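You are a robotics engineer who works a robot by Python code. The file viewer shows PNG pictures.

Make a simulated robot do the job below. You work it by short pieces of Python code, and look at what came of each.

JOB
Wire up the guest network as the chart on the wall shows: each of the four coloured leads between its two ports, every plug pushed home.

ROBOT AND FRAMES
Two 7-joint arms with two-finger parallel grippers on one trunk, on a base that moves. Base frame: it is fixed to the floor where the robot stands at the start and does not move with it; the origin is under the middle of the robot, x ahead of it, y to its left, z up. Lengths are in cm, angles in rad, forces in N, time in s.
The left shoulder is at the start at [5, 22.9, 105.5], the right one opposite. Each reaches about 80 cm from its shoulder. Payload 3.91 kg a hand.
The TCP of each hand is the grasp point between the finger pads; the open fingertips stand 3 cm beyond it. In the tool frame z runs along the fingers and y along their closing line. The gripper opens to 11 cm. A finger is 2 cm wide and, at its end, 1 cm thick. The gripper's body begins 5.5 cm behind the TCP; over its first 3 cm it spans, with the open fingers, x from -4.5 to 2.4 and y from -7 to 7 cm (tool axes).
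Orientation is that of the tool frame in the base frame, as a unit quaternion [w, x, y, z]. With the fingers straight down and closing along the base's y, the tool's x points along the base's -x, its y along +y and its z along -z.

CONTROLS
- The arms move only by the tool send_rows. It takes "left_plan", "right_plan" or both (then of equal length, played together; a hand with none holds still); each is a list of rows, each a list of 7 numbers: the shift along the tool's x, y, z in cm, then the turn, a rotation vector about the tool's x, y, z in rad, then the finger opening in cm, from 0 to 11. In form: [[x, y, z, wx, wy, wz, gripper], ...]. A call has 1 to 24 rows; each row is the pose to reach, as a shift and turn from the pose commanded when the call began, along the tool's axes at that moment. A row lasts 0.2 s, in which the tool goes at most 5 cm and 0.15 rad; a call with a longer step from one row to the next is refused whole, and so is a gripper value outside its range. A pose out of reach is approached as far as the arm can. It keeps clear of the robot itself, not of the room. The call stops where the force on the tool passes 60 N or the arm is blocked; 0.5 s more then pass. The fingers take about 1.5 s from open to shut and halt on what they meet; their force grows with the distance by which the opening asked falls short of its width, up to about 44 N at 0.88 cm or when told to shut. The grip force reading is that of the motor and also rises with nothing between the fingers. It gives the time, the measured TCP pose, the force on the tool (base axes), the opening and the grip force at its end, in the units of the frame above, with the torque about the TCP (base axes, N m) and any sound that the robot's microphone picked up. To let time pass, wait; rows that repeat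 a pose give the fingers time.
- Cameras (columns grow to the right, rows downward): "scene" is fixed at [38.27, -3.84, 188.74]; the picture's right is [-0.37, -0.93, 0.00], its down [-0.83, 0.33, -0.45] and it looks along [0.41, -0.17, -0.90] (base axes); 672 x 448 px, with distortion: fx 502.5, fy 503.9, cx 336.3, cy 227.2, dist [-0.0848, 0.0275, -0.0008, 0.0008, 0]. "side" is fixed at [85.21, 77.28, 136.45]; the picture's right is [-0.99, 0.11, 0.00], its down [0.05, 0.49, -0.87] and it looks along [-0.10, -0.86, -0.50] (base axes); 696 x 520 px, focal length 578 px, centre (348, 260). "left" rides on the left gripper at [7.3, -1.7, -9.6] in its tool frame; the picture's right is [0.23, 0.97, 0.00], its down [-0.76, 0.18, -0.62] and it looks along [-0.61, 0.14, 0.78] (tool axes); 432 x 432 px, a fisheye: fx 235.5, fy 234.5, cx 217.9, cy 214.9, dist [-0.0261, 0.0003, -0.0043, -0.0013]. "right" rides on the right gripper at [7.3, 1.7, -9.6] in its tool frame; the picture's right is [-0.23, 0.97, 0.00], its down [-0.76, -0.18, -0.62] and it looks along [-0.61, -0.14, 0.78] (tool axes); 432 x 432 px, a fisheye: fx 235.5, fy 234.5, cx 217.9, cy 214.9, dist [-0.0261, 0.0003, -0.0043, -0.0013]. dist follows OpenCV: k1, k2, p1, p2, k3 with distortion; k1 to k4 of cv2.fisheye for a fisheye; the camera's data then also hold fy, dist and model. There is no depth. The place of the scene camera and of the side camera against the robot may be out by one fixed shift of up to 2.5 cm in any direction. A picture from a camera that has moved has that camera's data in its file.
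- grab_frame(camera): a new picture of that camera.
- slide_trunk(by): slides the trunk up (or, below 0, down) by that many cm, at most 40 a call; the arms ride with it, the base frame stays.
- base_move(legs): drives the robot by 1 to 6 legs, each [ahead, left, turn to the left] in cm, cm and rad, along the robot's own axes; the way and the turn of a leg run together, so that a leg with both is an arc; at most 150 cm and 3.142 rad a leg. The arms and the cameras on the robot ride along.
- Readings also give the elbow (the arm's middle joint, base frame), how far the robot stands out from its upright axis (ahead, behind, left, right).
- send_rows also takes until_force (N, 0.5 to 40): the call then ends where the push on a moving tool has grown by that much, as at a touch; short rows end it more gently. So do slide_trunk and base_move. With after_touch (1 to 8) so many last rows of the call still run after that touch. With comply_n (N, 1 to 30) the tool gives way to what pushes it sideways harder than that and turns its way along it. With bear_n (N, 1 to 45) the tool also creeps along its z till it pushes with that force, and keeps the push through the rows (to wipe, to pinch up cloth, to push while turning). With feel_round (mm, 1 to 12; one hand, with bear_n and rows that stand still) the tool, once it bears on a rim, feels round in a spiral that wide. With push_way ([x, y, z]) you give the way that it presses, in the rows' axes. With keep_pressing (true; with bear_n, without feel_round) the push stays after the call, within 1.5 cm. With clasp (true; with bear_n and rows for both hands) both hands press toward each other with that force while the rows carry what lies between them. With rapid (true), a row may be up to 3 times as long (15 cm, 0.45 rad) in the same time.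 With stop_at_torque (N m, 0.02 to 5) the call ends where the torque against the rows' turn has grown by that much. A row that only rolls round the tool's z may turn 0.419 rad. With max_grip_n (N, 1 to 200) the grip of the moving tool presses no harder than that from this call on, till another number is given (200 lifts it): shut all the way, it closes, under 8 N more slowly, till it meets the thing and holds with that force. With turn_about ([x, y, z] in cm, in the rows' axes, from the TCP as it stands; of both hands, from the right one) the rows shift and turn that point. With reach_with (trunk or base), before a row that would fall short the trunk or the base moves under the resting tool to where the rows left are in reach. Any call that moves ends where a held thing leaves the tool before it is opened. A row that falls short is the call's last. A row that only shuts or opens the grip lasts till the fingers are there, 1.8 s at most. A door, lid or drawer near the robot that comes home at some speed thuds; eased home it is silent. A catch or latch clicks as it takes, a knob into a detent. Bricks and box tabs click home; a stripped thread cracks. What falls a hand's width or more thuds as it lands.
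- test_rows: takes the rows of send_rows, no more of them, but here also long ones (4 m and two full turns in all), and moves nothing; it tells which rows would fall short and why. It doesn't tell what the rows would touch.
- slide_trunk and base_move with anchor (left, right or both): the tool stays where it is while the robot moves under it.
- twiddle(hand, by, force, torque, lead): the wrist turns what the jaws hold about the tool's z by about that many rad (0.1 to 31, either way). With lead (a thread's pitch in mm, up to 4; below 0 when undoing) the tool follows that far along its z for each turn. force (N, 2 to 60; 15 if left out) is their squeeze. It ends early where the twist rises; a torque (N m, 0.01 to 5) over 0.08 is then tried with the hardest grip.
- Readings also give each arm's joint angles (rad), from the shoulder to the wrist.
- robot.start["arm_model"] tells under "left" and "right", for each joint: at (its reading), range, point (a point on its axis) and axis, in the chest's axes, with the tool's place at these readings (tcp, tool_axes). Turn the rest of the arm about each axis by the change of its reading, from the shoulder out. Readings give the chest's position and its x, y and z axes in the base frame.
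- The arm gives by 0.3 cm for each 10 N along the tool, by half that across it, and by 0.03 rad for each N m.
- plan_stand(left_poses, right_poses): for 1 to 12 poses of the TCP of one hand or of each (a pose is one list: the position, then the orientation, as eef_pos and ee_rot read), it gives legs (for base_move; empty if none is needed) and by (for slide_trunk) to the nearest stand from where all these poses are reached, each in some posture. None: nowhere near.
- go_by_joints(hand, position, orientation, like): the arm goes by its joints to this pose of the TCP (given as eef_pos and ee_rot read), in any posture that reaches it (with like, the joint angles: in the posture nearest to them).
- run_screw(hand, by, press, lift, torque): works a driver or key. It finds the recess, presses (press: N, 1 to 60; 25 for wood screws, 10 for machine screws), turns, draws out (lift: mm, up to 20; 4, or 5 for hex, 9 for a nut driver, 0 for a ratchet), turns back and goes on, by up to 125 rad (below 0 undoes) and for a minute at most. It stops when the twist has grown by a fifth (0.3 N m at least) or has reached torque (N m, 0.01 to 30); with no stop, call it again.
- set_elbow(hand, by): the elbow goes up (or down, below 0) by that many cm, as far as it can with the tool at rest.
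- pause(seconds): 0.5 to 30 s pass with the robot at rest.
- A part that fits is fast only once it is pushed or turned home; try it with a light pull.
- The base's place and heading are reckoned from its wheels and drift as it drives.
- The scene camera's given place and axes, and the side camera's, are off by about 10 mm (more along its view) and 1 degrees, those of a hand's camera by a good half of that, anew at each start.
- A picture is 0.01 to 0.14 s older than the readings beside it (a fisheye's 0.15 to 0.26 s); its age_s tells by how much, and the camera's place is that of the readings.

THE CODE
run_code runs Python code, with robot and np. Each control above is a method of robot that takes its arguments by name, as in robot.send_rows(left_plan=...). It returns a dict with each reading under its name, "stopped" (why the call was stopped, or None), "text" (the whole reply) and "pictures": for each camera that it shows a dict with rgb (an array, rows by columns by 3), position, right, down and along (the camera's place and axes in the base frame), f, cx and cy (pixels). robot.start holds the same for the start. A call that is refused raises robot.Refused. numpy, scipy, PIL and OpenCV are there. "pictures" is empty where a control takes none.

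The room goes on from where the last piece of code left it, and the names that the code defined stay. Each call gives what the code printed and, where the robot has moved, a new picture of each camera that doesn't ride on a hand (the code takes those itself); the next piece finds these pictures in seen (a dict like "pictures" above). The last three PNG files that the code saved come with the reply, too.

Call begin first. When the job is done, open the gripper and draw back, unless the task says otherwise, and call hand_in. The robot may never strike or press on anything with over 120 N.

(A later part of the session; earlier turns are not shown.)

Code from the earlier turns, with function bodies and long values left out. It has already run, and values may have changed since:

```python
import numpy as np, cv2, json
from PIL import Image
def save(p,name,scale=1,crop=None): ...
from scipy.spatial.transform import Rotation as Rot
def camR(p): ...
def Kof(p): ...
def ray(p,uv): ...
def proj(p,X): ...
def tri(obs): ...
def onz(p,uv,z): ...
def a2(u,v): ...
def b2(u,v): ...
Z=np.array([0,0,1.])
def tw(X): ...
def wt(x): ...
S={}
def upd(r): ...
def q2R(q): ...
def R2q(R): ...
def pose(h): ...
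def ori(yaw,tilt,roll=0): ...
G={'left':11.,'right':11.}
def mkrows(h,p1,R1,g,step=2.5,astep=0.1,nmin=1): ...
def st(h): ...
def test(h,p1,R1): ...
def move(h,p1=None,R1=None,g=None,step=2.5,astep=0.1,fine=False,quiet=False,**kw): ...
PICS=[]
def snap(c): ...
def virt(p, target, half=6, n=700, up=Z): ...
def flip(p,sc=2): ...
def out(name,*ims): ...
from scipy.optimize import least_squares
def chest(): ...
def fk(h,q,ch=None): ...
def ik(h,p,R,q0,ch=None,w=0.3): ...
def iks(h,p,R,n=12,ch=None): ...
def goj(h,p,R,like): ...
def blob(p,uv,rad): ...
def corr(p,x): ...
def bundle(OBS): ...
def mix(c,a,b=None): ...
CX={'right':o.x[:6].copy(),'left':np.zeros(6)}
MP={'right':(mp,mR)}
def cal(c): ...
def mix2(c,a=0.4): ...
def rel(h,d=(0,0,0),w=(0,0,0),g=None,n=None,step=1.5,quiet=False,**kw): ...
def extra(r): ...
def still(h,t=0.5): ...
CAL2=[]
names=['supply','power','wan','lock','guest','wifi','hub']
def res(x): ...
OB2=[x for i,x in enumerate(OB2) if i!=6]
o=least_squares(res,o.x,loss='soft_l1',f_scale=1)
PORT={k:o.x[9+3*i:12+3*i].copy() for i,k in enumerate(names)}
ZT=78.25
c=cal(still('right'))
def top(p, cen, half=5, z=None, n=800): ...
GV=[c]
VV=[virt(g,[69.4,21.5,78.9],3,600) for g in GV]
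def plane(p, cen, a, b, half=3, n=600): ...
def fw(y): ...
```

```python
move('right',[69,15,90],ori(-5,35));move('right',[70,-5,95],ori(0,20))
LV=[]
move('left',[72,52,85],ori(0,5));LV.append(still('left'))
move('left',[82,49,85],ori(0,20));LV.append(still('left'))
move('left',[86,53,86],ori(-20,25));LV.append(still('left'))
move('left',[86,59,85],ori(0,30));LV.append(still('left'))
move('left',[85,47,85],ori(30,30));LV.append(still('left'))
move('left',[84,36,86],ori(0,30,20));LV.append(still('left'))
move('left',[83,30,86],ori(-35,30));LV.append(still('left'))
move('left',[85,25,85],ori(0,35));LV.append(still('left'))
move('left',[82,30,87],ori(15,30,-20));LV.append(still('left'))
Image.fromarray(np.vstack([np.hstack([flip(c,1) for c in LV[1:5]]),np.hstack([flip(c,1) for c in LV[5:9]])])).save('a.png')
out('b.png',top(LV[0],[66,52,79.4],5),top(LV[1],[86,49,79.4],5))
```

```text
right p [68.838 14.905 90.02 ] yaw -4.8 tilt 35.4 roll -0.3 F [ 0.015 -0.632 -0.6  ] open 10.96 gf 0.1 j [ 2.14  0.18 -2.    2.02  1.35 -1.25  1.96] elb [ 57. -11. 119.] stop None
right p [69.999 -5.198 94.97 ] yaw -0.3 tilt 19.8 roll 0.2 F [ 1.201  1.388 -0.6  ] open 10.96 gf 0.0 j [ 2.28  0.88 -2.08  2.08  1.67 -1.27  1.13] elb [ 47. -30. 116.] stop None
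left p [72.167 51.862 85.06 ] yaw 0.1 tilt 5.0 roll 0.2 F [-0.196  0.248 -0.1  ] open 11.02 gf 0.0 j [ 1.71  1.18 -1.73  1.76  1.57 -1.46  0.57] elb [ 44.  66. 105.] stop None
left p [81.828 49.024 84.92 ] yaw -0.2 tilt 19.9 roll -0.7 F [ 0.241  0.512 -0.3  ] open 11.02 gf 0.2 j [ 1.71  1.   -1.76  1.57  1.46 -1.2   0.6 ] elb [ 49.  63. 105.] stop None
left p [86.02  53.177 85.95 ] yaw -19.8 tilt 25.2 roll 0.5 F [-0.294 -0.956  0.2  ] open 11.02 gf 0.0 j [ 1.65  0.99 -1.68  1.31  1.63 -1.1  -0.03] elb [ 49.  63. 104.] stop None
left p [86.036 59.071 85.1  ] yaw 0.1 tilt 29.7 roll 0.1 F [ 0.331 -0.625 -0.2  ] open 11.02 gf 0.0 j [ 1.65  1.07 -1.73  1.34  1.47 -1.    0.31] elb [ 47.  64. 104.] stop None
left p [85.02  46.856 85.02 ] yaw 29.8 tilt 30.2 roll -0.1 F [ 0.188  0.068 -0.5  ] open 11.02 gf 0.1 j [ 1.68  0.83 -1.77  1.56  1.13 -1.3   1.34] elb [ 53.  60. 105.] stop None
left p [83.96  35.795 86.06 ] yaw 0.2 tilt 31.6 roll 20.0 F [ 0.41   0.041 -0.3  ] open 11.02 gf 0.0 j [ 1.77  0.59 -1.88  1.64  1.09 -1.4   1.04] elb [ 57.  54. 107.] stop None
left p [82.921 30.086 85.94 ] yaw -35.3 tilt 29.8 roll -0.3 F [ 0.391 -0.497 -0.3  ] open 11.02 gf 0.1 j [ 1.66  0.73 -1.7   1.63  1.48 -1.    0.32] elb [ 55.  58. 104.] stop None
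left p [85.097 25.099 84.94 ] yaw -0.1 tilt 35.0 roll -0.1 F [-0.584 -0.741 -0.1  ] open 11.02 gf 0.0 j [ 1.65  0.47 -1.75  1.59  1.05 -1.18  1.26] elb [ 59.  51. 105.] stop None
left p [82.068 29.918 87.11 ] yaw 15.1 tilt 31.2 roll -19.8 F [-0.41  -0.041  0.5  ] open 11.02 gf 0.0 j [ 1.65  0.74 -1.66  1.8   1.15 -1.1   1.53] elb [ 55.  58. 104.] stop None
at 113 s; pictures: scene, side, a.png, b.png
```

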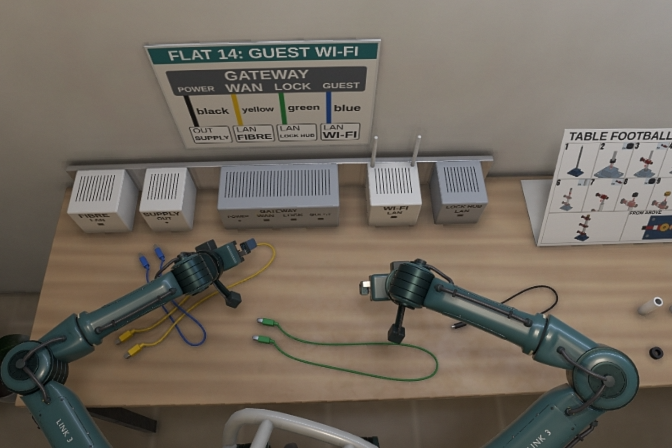

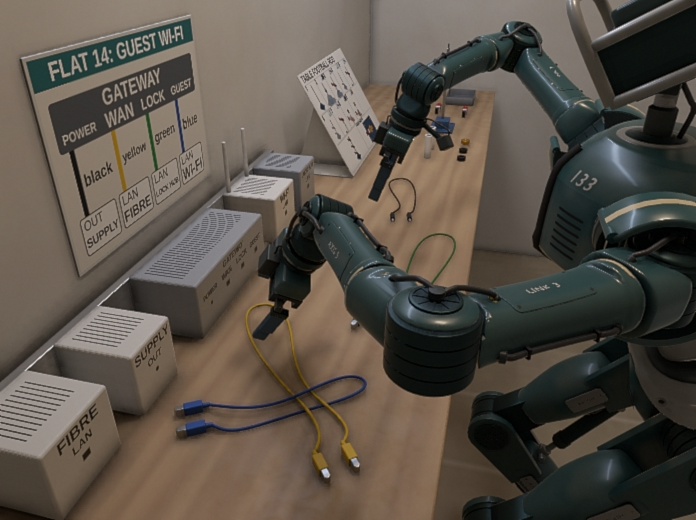

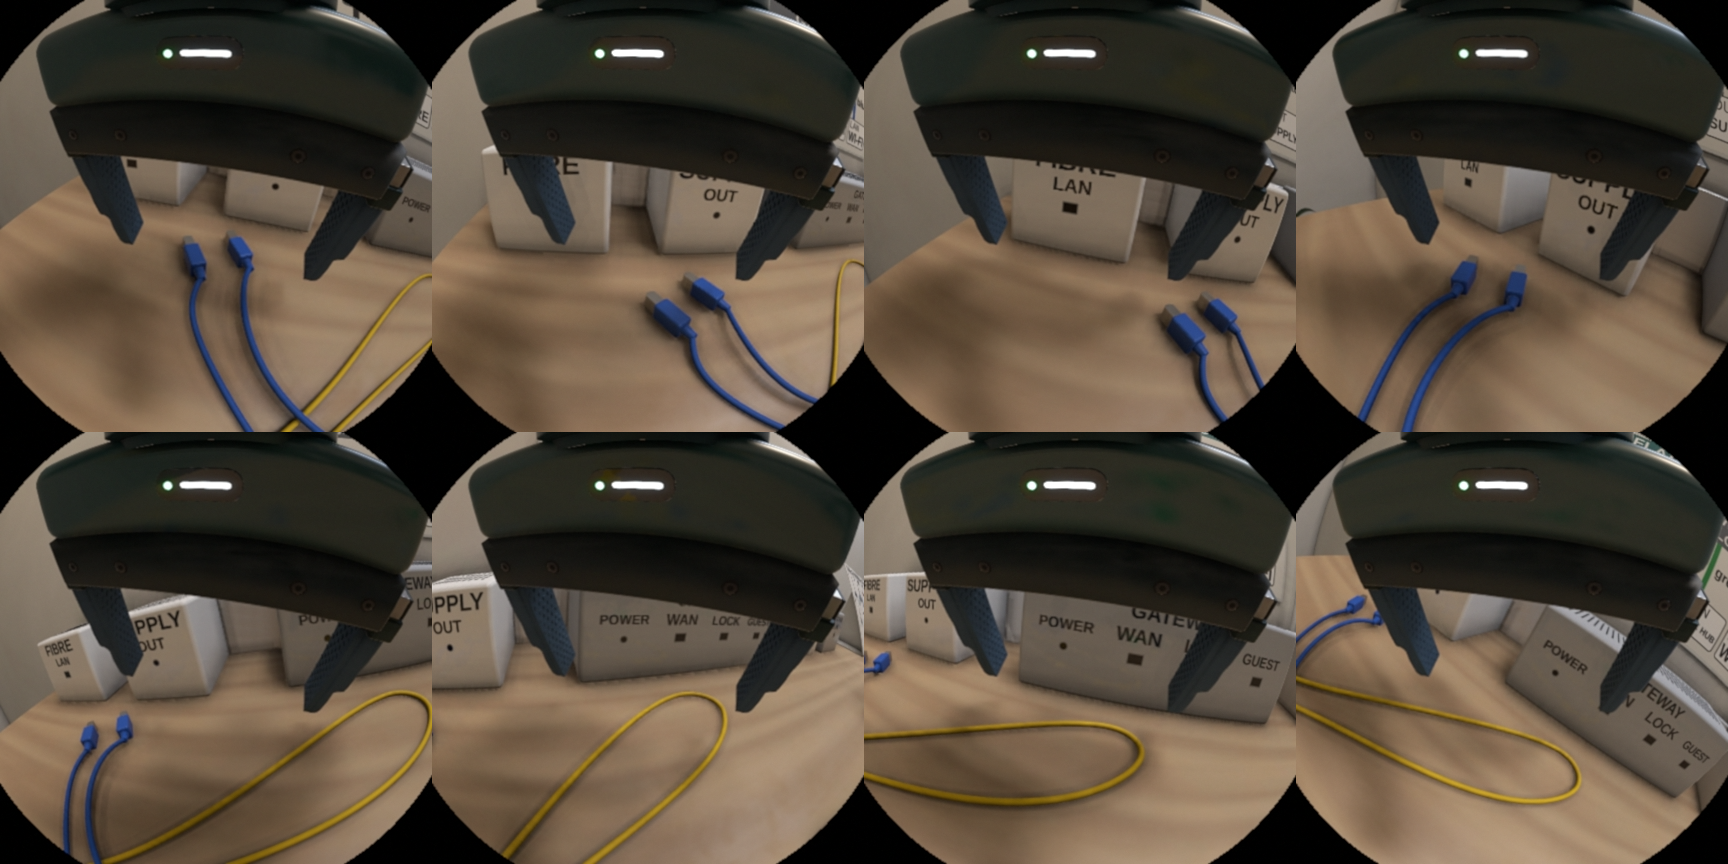

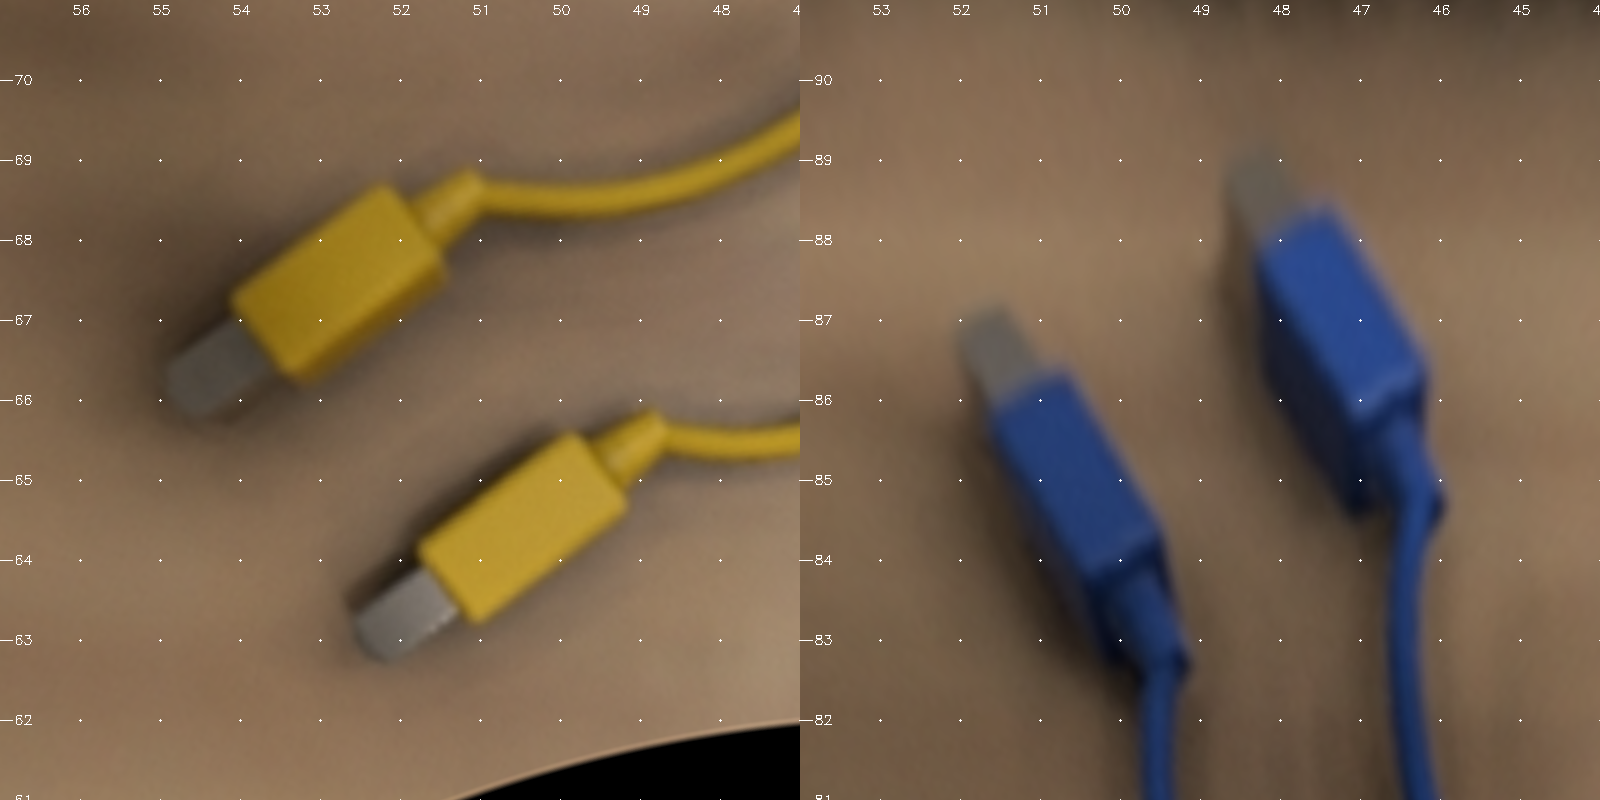

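```python
MP['left']=(np.mean([c['tool'][1].T@(c['position']-c['tool'][0]) for c in LV],0),Rot.from_matrix([c['tool'][1].T@camR(c) for c in LV]).mean().as_matrix())
seeds3=[{},{'supply':(275,187),'power':(411,220)},{'supply':(284,215),'power':(395,219)},{'fibre':(206,208),'supply':(374,239)},{'fibre':(172,182),'supply':(295,230)},
{'fibre':(67,242),'supply':(155,231)},{'supply':(18,216),'power':(192,207),'wan':(248,205),'lock':(292,204)},{'fibre':(8,177),'supply':(61,188),'power':(199,214),'wan':(271,227),'guest':(392,249)},{'power':(259,241),'lock':(354,308),'guest':(388,333)}]
PORT['fibre']=np.array([93.2,60.9,82.8])
OB3=[]
for c,sd in zip(LV,seeds3):
    for k,(x,y) in sd.items():
        D=np.linalg.norm(PORT[k]-c['position']);rad=235/D*(0.45 if k in('power','supply') else 0.85)+1.2
        OB3.append((c,k,blob(c,(431-x,431-y),rad)))
nm=['fibre','supply','power','wan','lock','guest']
def res3(x):
    P=x[6:].reshape(-1,3)
    e=[proj(corr(mix2(c),x[:6]),P[nm.index(k)])-uv for c,k,uv in OB3]
    return np.r_[np.concatenate(e),x[:3]*1,x[3:6]*50,((P[2:]-[PORT[k] for k in nm[2:]])*3).ravel(),(P[:,2]-82.82)*5]
o=least_squares(res3,np.r_[np.zeros(6),np.concatenate([PORT[k] for k in nm])],loss='soft_l1',f_scale=1)
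print(o.x[:3],np.degrees(o.x[3:6]));print(o.x[6:].reshape(-1,3));print(o.fun[:2*len(OB3)].reshape(-1,2).T)
CX['left']=o.x[:6].copy();PORT['fibre']=o.x[6:9].copy();PORT['supply']=o.x[9:12].copy()
move('left',[75,40,95],ori(0,25));move('left',[68,52,98],ori(0,20))
ZT=78.15
pg=np.array([69.35,21.35,ZT]);yw=78
lf=fw(yw+90)
move('right',[69,10,92],ori(40,10))
move('right',pg+lf*(0.6+0.5-3.5)+Z*(3+3.5),ori(yw,0),g=7,fine=True)
c=cal(still('right'));out('a.png',flip(c),top(c,pg+Z*1.5,4,n=864))
```

```text
[ 0.346  0.126 -0.313] [-0.196  0.047  0.109]
[[93.791 61.244 82.832]
 [93.389 45.307 82.828]
 [92.963 27.941 82.824]
 [92.877 21.535 82.802]
 [92.733 15.17  82.8  ]
 [92.583  8.754 82.796]]
[[ 0.155  0.192 -0.339 -0.014  0.048  0.366 -0.079 -0.176  0.097  0.123 -0.255 -0.262 -0.059  0.24  -0.053  0.167  0.27   0.034  0.195 -0.162 -0.202 -0.258]
 [ 0.835  0.447 -0.302 -0.32  -0.279 -0.3    0.182  0.024  0.254  0.032 -0.042  0.035  0.065  0.089 -0.105 -0.032  0.014  0.022  0.12  -0.175 -0.14  -0.228]]
left p [74.844 40.253 95.17 ] yaw 0.2 tilt 24.8 roll -0.2 F [ 0.606 -0.207  0.5  ] open 11.02 gf 0.1 j [ 1.87  1.   -1.62  1.95  1.44 -1.45  0.96] elb [ 48.  63. 108.] stop None
left p [68.323 51.765 97.57 ] yaw -0.5 tilt 20.2 roll -0.3 F [ 0.229 -0.343  0.   ] open 11.02 gf 0.1 j [ 1.92  1.36 -1.53  2.    1.59 -1.6   0.64] elb [ 38.  68. 105.] stop None
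right p [69.074 10.08  92.02 ] yaw 40.0 tilt 9.9 roll -0.2 F [-0.376 -0.135 -0.9  ] open 10.96 gf 0.0 j [ 2.08  0.47 -1.9   1.85  1.88 -1.23  0.6 ] elb [ 56. -20. 116.] stop None
right p [71.671 20.855 84.72 ] yaw 77.8 tilt -0.3 roll -0.2 F [ 0.772  0.809 -0.2  ] open 7.02 gf 0.1 j [ 1.84  0.03 -1.89  1.38  1.9  -1.33 -0.09] elb [ 61.  -6. 110.] stop None
at 122 s; pictures: scene, side, a.png
```

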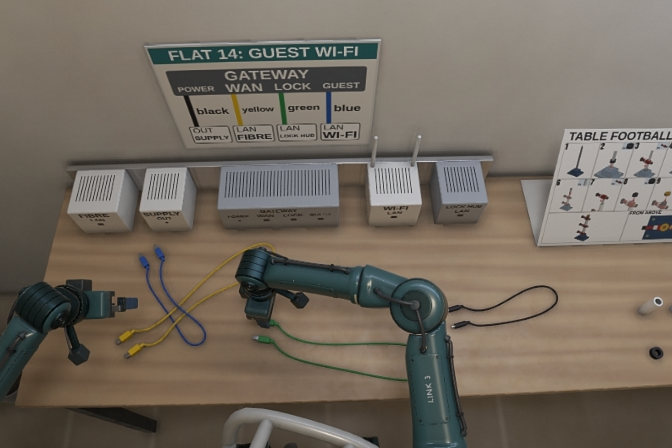

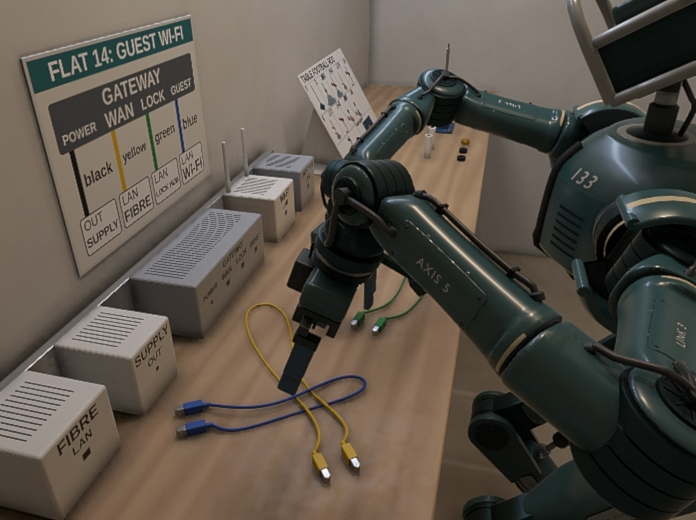

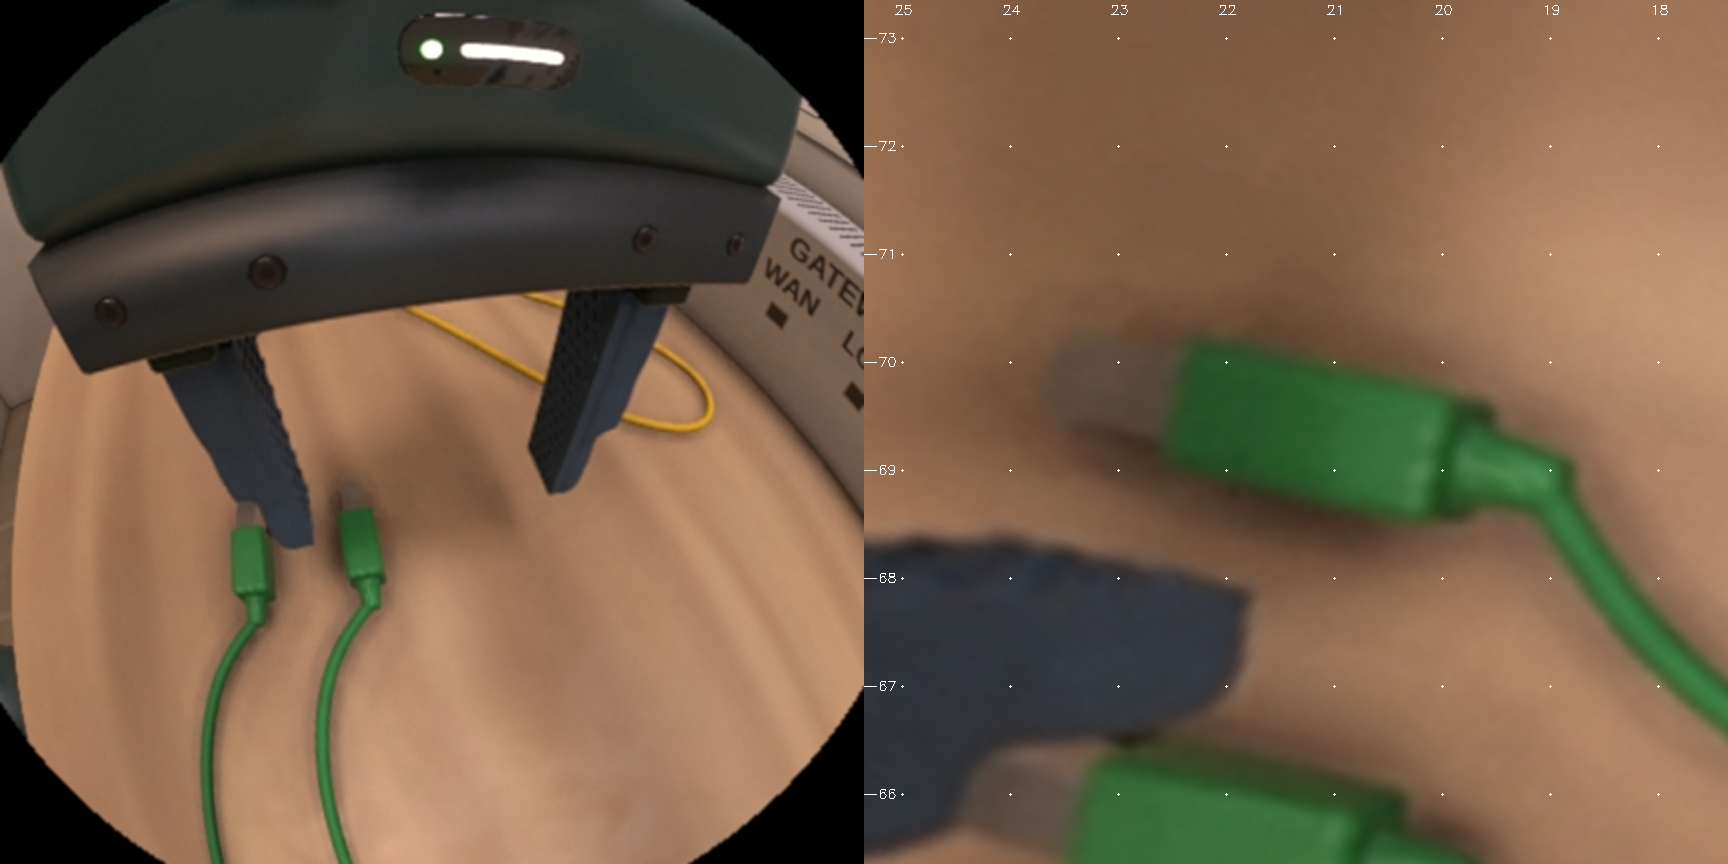

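```python
def path(h,ds,g=None,**kw):
    p0,R0=pose(h)
    if g is not None:G[h]=g
    rows=[[*map(float,R0.T@np.array(d,float)),0.,0.,0.,float(G[h])] for d in ds]
    r=upd(robot.send_rows(**{h+'_plan':rows},**kw));extra(r);return r
ims=[]
def shot(h,tg,half=2.5,n=430):
    c=cal(still(h));ims.append(virt(c,tg,half,n,up=-c['tool'][1][:,0])['rgb']);return c
rel('right',[0,0,-2.45],step=0.8);shot('right',pg+Z*0.7)
rel('right',-lf*0.5,step=0.2);shot('right',pg+Z*0.7)
def arc(a): 
    a0=np.radians(42.5);return -lf*1.63*(np.cos(a0)-np.cos(a0+np.radians(a)))+Z*1.63*(np.sin(a0+np.radians(a))-np.sin(a0))
path('right',[arc(a) for a in(5,10,15,20,25)]);shot('right',pg+Z*0.7)
path('right',[arc(a)-arc(25) for a in(30,35,40,45,50,55,60)]);shot('right',pg+Z*0.7)
out('a.png',*ims)
```

```text
right p [71.53  20.953 82.18 ] yaw 77.8 tilt -0.3 roll -0.2 F [-0.256  0.121  0.6  ] open 7.02 gf 0.1 j [ 1.79  0.02 -1.92  1.38  1.86 -1.3  -0.08] elb [ 61.  -6. 109.] stop None
right p [71.844 20.906 82.21 ] yaw 77.8 tilt -0.3 roll -0.2 F [-0.712 -0.681  0.4  ] open 7.02 gf 0.0 j [ 1.79  0.02 -1.91  1.36  1.86 -1.3  -0.09] elb [ 61.  -6. 109.] stop None
at 129 s; pictures: scene, side, a.png
```

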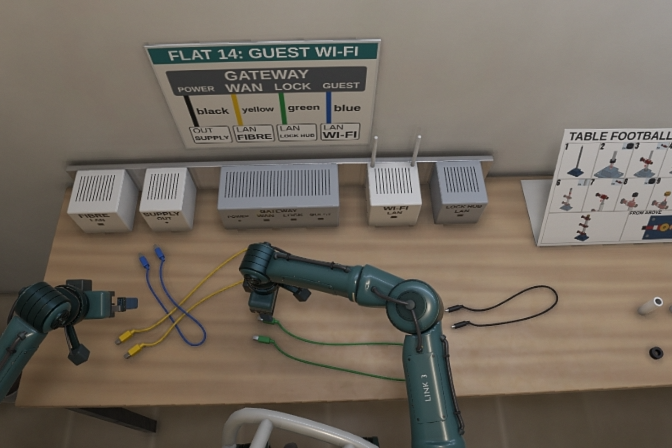

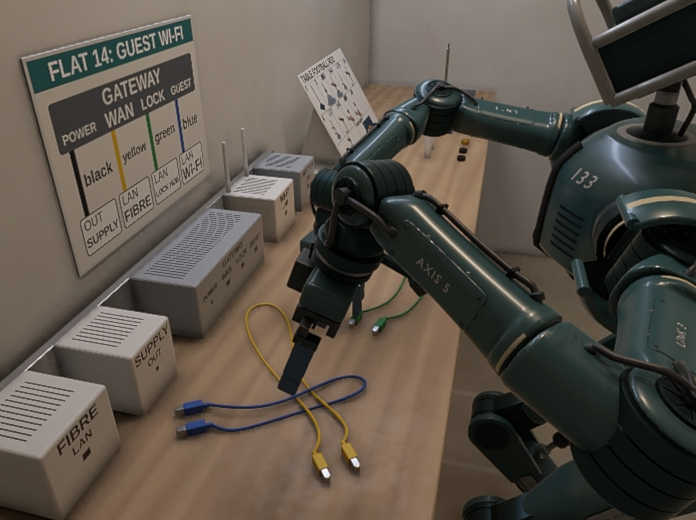

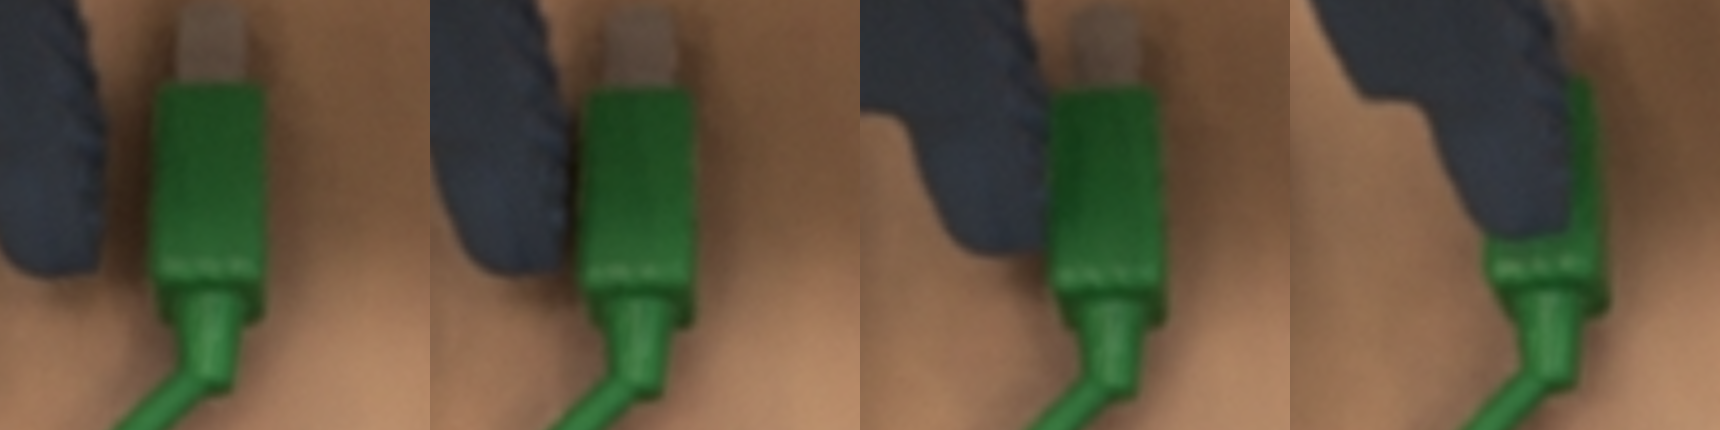

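```python
st('right')
def toolcam(h):
    # the calibrated camera in the tool frame
    m_p,m_R=MP[h];c=dict([p for p in PICS if p['cam']==h][-1]);c['position']=m_p.copy();c['right'],c['down'],c['along']=m_R.T
    return corr(c,CX[h])
def mark(q,X,col=(255,255,0),sz=14):
    for uv in np.array(proj(q,X)).reshape(-1,2): cv2.drawMarker(q['rgb'],(int(round(uv[0])),int(round(uv[1]))),col,cv2.MARKER_CROSS,sz)
    return q
tc=toolcam('right');ims=[]
for pic,op in[(PICS[-1],7.02),(CAL2[0],11.02)]:
    tc['rgb']=pic['rgb']
    for sg in(1,-1):
        q=virt(tc,[0,sg*op/2,2.5],2,430,up=np.array([-1,0,0.]))
        mark(q,[[x,sg*(op/2+t),z] for x in(1,-1) for t in(0,) for z in(3,2,1)]);mark(q,[[1,sg*(op/2+1),3]],(255,0,0));ims.append(q['rgb'])
out('a.png',*ims)
```

```text
right p [73.59  20.631 82.63 ] yaw 77.8 tilt -0.3 roll -0.2 F [-0.282 -0.102 -0.6  ] open 7.02 gf 0.1 j [ 1.78  0.02 -1.9   1.29  1.87 -1.33 -0.15] elb [ 62.  -6. 108.] stop None
at 129 s; pictures: a.png
```

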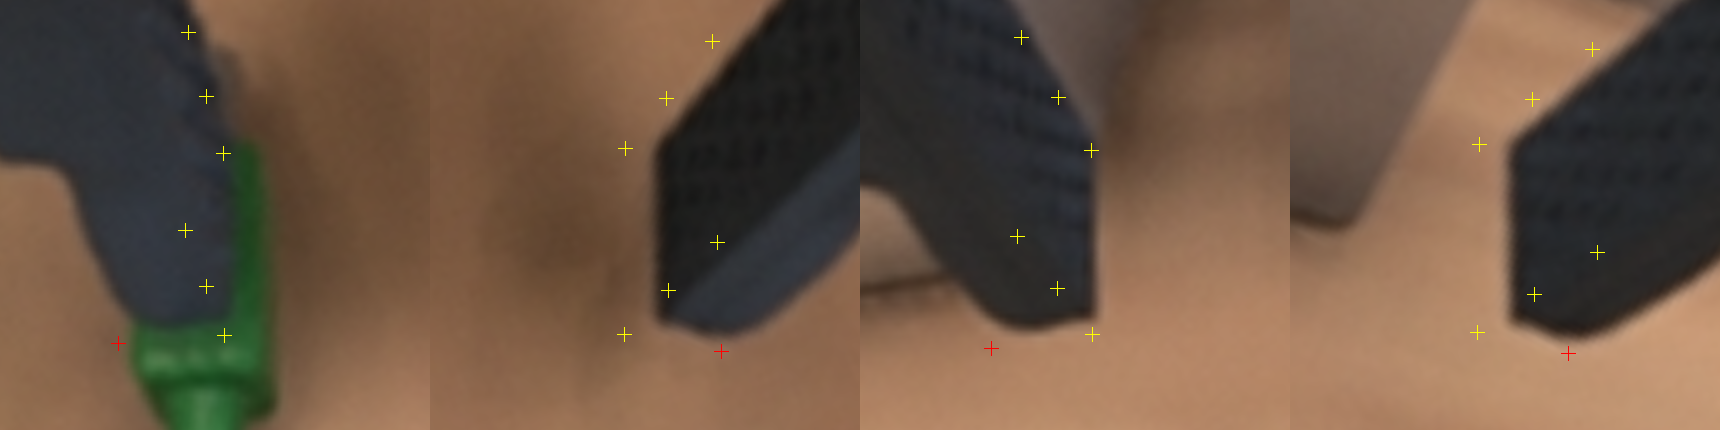

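```python
ims=[]
rel('right',lf*2.0+Z*0.3,step=0.7)
rel('right',-Z*0.85,step=0.4);shot('right',pg+Z*0.7)
rel('right',-lf*1.1,step=0.2);shot('right',pg+Z*0.7)
out('a.png',*ims)
```

```text
right p [71.622 20.816 82.92 ] yaw 77.8 tilt -0.3 roll -0.2 F [-0.102  0.282  0.2  ] open 7.02 gf 0.1 j [ 1.81  0.03 -1.91  1.38  1.87 -1.3  -0.09] elb [ 61.  -6. 109.] stop None
right p [71.662 20.968 82.05 ] yaw 77.8 tilt -0.3 roll -0.2 F [-0.485  0.463 -0.3  ] open 7.02 gf 0.0 j [ 1.79  0.02 -1.92  1.37  1.86 -1.29 -0.09] elb [ 61.  -6. 109.] stop None
right p [72.663 20.669 82.05 ] yaw 77.8 tilt -0.3 roll -0.2 F [ 0.034 -0.094  0.3  ] open 7.02 gf 0.0 j [ 1.78  0.02 -1.91  1.33  1.86 -1.3  -0.12] elb [ 61.  -6. 109.] stop None
at 134 s; pictures: scene, side, a.png
```

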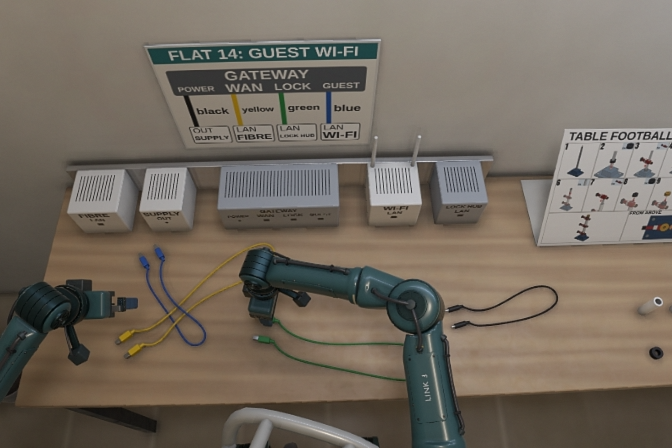

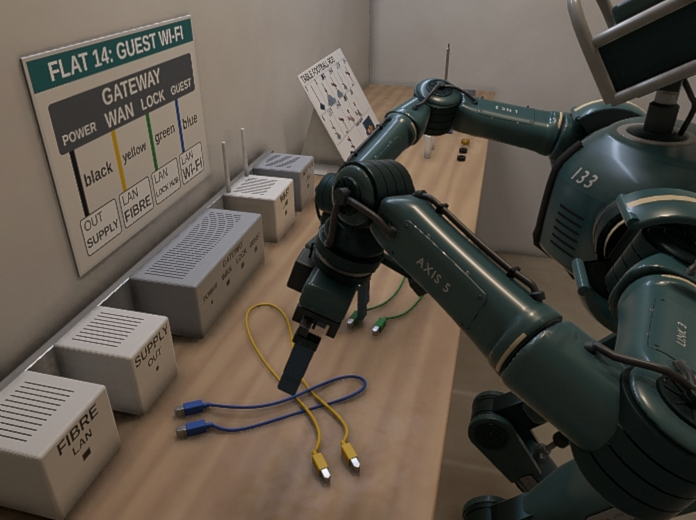

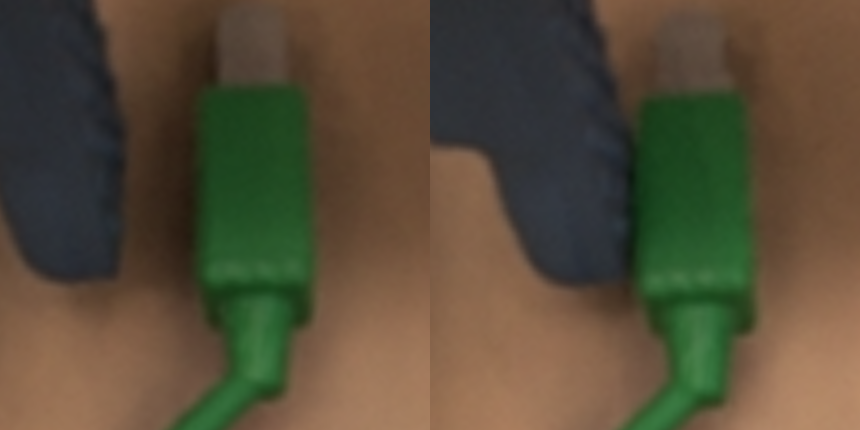

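```python
ims=[]
def arc(a,r=1.5,a0=np.radians(36.9),k=1.25): return -lf*k*r*(np.cos(a0)-np.cos(a0+np.radians(a)))+Z*r*(np.sin(a0+np.radians(a))-np.sin(a0))
tg=pg+Z*0.7-lf*1.2
path('right',[arc(a) for a in(4,8,12,16,20)]);shot('right',tg)
path('right',[arc(a)-arc(20) for a in(25,30,35,40)]);shot('right',tg)
path('right',[arc(a)-arc(40) for a in(45,50,55,60)]);shot('right',tg);st('right')
out('a.png',*ims)
```

```text
right p [74.385 20.311 82.57 ] yaw 77.8 tilt -0.3 roll -0.2 F [ 0.35  -0.087 -0.8  ] open 7.02 gf 0.0 j [ 1.77  0.01 -1.9   1.25  1.87 -1.33 -0.18] elb [ 61.  -6. 108.] stop None
at 139 s; pictures: scene, side, a.png
```

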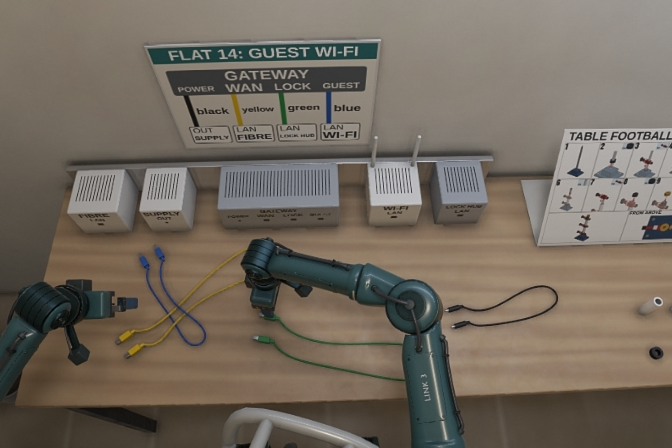

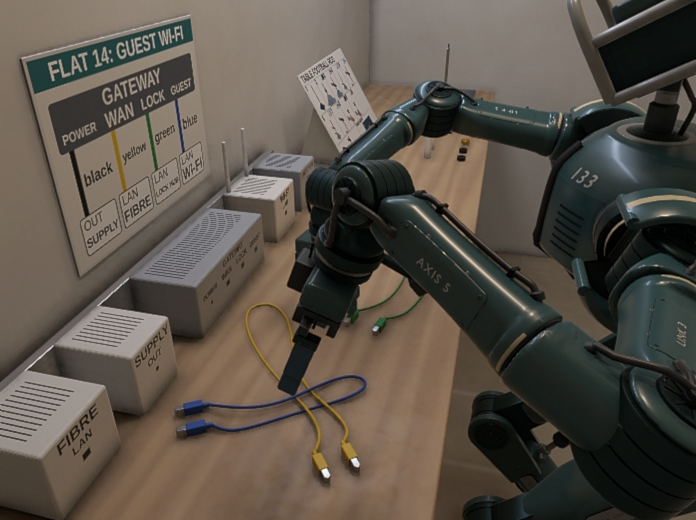

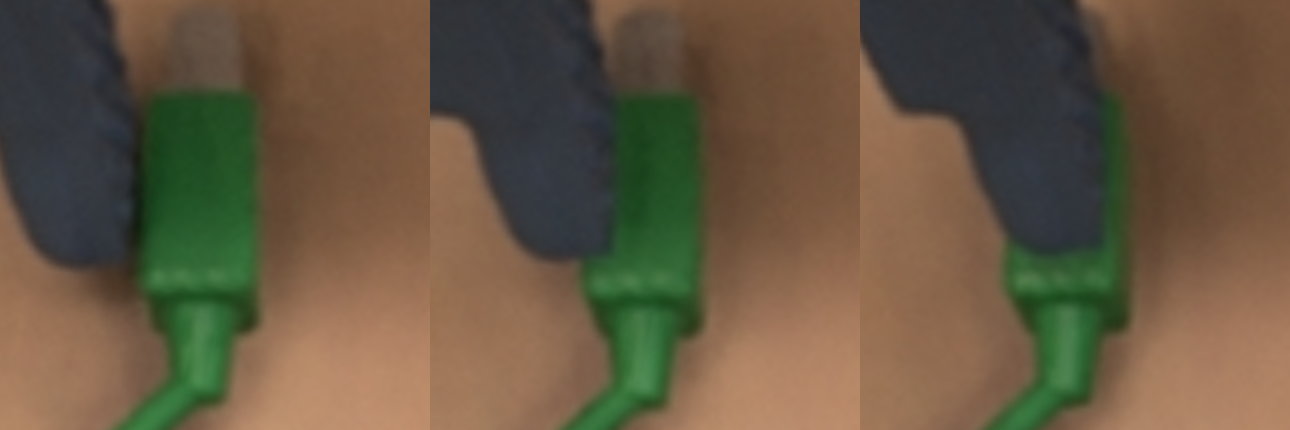

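```python
rel('right',Z*6,step=2)
move('right',[70,-5,95],ori(0,20),g=3.5)
move('left',g=3.5);pL=still('left');pR=still('right')
FV={};rows=[]
for h,L in[('right',[(CAL2[0],11.02),(pR,S['right_opening'])]),('left',[(LV[0],11.02),(pL,S['left_opening'])])]:
    tc=toolcam(h);ims=[];FV[h]=[]
    for pic,op in L:
        tc=dict(tc);tc['rgb']=pic['rgb']
        for sg in(1,-1):
            q=virt(tc,[0,sg*op/2,2.5],2,430,up=np.array([-1,0,0.]));FV[h].append((q,op,sg))
            mark(q,[[x,sg*op/2,z] for x in(1,-1) for z in(3,2,1)]);ims.append(q['rgb'])
    rows.append(np.hstack(ims))
Image.fromarray(np.vstack(rows)).save('a.png')
```

```text
right p [74.324 20.215 88.75 ] yaw 77.8 tilt -0.3 roll -0.2 F [-0.053 -0.444 -0.3  ] open 7.02 gf 0.0 j [ 1.87  0.03 -1.84  1.25  1.94 -1.43 -0.2 ] elb [ 61.  -6. 111.] stop None
right p [70.164 -4.948 94.98 ] yaw 0.0 tilt 20.2 roll 0.1 F [ 0.579 -0.429 -0.3  ] open 3.5 gf 0.1 j [ 2.28  0.88 -2.06  2.08  1.67 -1.28  1.13] elb [ 47. -30. 116.] stop None
left p [68.339 51.75  97.54 ] yaw -0.4 tilt 20.3 roll -0.1 F [-0.229  0.343 -0.4  ] open 3.52 gf 0.0 j [ 1.95  1.36 -1.57  2.01  1.6  -1.59  0.64] elb [ 39.  69. 106.] stop None
at 145 s; pictures: scene, side, a.png
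```

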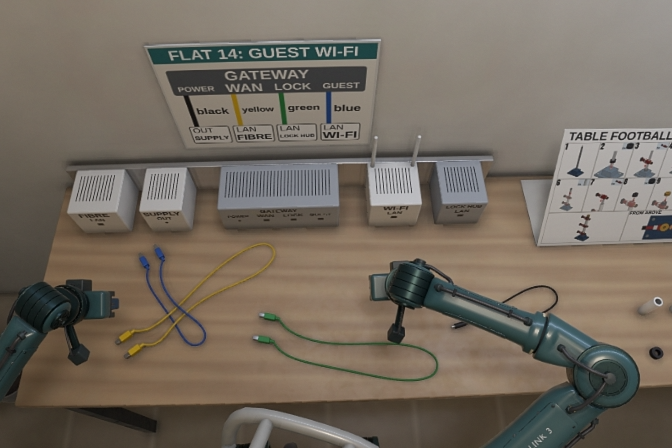

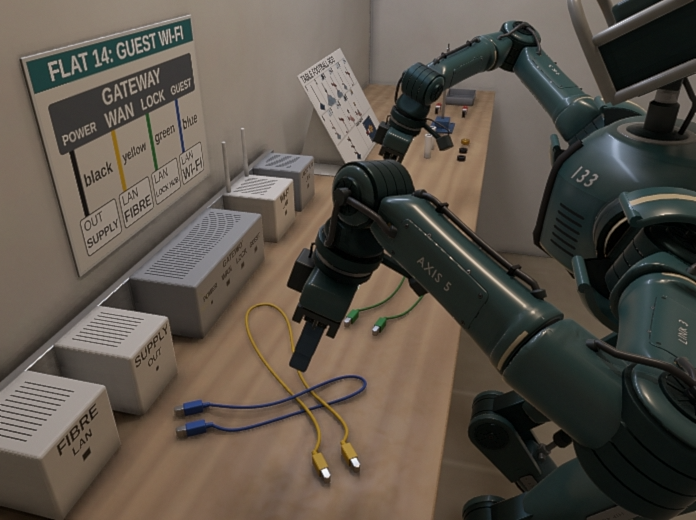

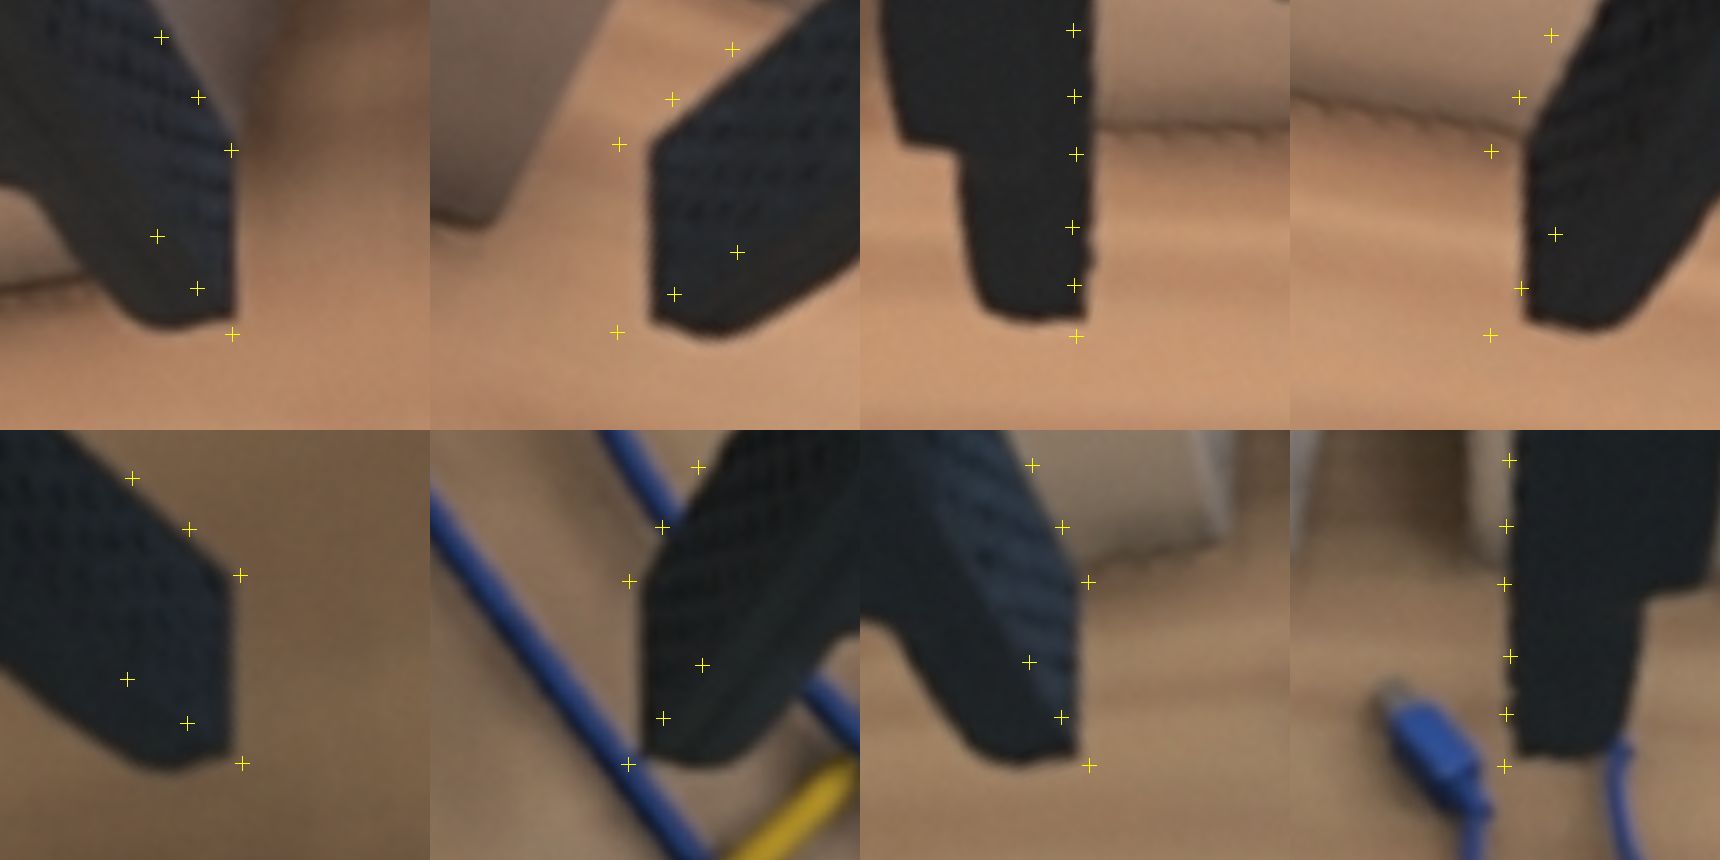

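```python
FO=[]
for i,x,uv in[(0,-1,(237,148)),(0,1,(237,318)),(1,-1,(220,150)),(1,1,(220,321)),(2,1,(226,319)),(3,-1,(234,152)),(3,1,(235,321))]:
    q,op,sg=FV['right'][i];raw=proj(q['src'],q['position']+10*ray(q,uv));FO.append((np.array([x*0.92,sg*(op/2+0.12),3]),raw))
tc0=dict(pR);tc0['position']=MP['right'][0];tc0['right'],tc0['down'],tc0['along']=MP['right'][1].T
def resR(x): 
    P=x[9:].reshape(-1,3)
    return np.r_[res(x),np.concatenate([2*(proj(corr(tc0,x[:6]),X)-uv) for X,uv in FO]),(P[:,2]-P[:,2].mean())*20]
o=least_squares(resR,np.r_[CX['right'],0,0,0,np.concatenate([PORT[k] for k in names])],loss='soft_l1',f_scale=1)
print(o.x[:3],np.degrees(o.x[3:6]),o.x[6:9],np.sqrt(np.mean(res(o.x)[:-6]**2)));print(o.x[9:].reshape(-1,3));print(o.fun[-21:-7]/2)
CX['right']=o.x[:6].copy()
for i,k in enumerate(names):
    if k!='supply': PORT[k]=o.x[9+3*i:12+3*i].copy()
def gp(P,yaw,tilt,roll,back,zp):
    R=ori(yaw,tilt,roll);return np.array(P,float)-back*fw(yaw)-zp*R[:,2],R
qL=np.array(S['left_joint angles']);qR=np.array(S['right_joint angles'])
print('pick',ik('left',*gp([71,22.5,ZT+.75],78,-10,0,-1.22,2.55),np.array([1.7,.5,-1.7,1.6,1.5,-1.4,2.3])))
for H in([72,15,88],[76,15,88],[68,15,88]):
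  for yaw in(0,20):
    print(H,yaw);print('  L',ik('left',*gp(H,yaw,-10,-45,-1.22,2.55),qL));print('  R',ik('right',*gp(H,yaw,20,45,1.5,2.0),qR))
```

```text
[ 0.221 -0.146  0.325] [ 0.179 -0.49   0.077] [ 0.116 -0.159  0.004] 0.7751618796412079
[[ 93.251  45.437  82.768]
 [ 92.969  28.102  82.771]
 [ 92.902  21.706  82.763]
 [ 92.805  15.285  82.747]
 [ 92.574   8.88   82.746]
 [ 92.174  -8.552  82.764]
 [ 91.855 -24.567  82.759]]
[ 0.196  0.055 -0.022  0.19   0.088 -0.072 -0.061 -0.102  0.32   0.022 -0.037 -0.289 -0.068 -0.047]
pick (array([ 1.552,  0.578, -1.634,  1.718,  1.651, -1.362,  2.485]), np.float64(0.0019734432425182447), np.float64(0.5169757355106253), array([ 57.682,  53.685, 102.268]))
[72, 15, 88] 0
  L (array([ 1.277,  0.506, -1.133,  1.517,  1.909, -1.323,  0.848]), np.float64(0.0009872976373922395), np.float64(0.6838587623747219), array([57.681, 51.851, 95.595]))
  R (array([ 1.181,  0.72 , -1.16 ,  2.108,  1.204, -1.015,  1.481]), np.float64(0.0014248530703038827), np.float64(0.4053270308411365), array([ 53.836, -26.446,  94.311]))
[72, 15, 88] 20
  L (array([ 1.231,  0.623, -1.124,  1.778,  1.664, -1.121,  1.306]), np.float64(0.0003979354931186945), np.float64(0.7349421461743271), array([55.65 , 55.023, 94.954]))
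  R (array([ 1.153,  0.699, -1.083,  1.916,  1.62 , -1.069,  0.87 ]), np.float64(0.0003625916605102349), np.float64(0.5971919573244275), array([ 53.957, -25.994,  93.673]))
[76, 15, 88] 0
  L (array([ 1.315,  0.42 , -1.135,  1.301,  1.926, -1.378,  0.733]), np.float64(0.0011888001928855331), np.float64(0.6287513137777239), array([58.964, 49.391, 96.358]))
  R (array([ 1.199,  0.671, -1.154,  1.952,  1.274, -0.999,  1.354]), np.float64(0.0005424976051848038), np.float64(0.5616092029825484), array([ 54.816, -25.241,  94.417]))
[76, 15, 88] 20
  L (array([ 1.248,  0.547, -1.107,  1.595,  1.695, -1.161,  1.19 ]), np.float64(0.0005273494871028604), np.float64(0.845675349863422), array([56.907, 53.015, 95.04 ]))
  R (array([ 1.17 ,  0.628, -1.065,  1.744,  1.658, -1.109,  0.757]), np.float64(0.0004256050323545094), np.float64(0.7693105479241968), array([ 55.272, -24.177,  93.595]))
[68, 15, 88] 0
  L (array([ 1.246,  0.579, -1.132,  1.708,  1.886, -1.272,  0.955]), np.float64(0.0008182098844145821), np.float64(0.7347147562720608), array([56.441, 53.845, 95.094]))
  R (array([ 1.158,  0.754, -1.16 ,  2.255,  1.131, -1.048,  1.603]), np.float64(0.0030378653608361147), np.float64(0.25790300621644446), array([ 53.026, -27.277,  94.056]))
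[68, 15, 88] 20
  L (array([ 1.221,  0.689, -1.143,  1.947,  1.625, -1.084,  1.422]), np.float64(0.00046583133955106044), np.float64(0.5661678956575997), array([54.487, 56.699, 95.078]))
  R (array([ 1.144,  0.763, -1.105,  2.076,  1.573, -1.032,  0.986]), np.float64(0.0009879627857292922), np.float64(0.4367700299909134), array([ 52.755, -27.521,  93.934]))
at 145 s; pictures: none, as the robot has not moved
```

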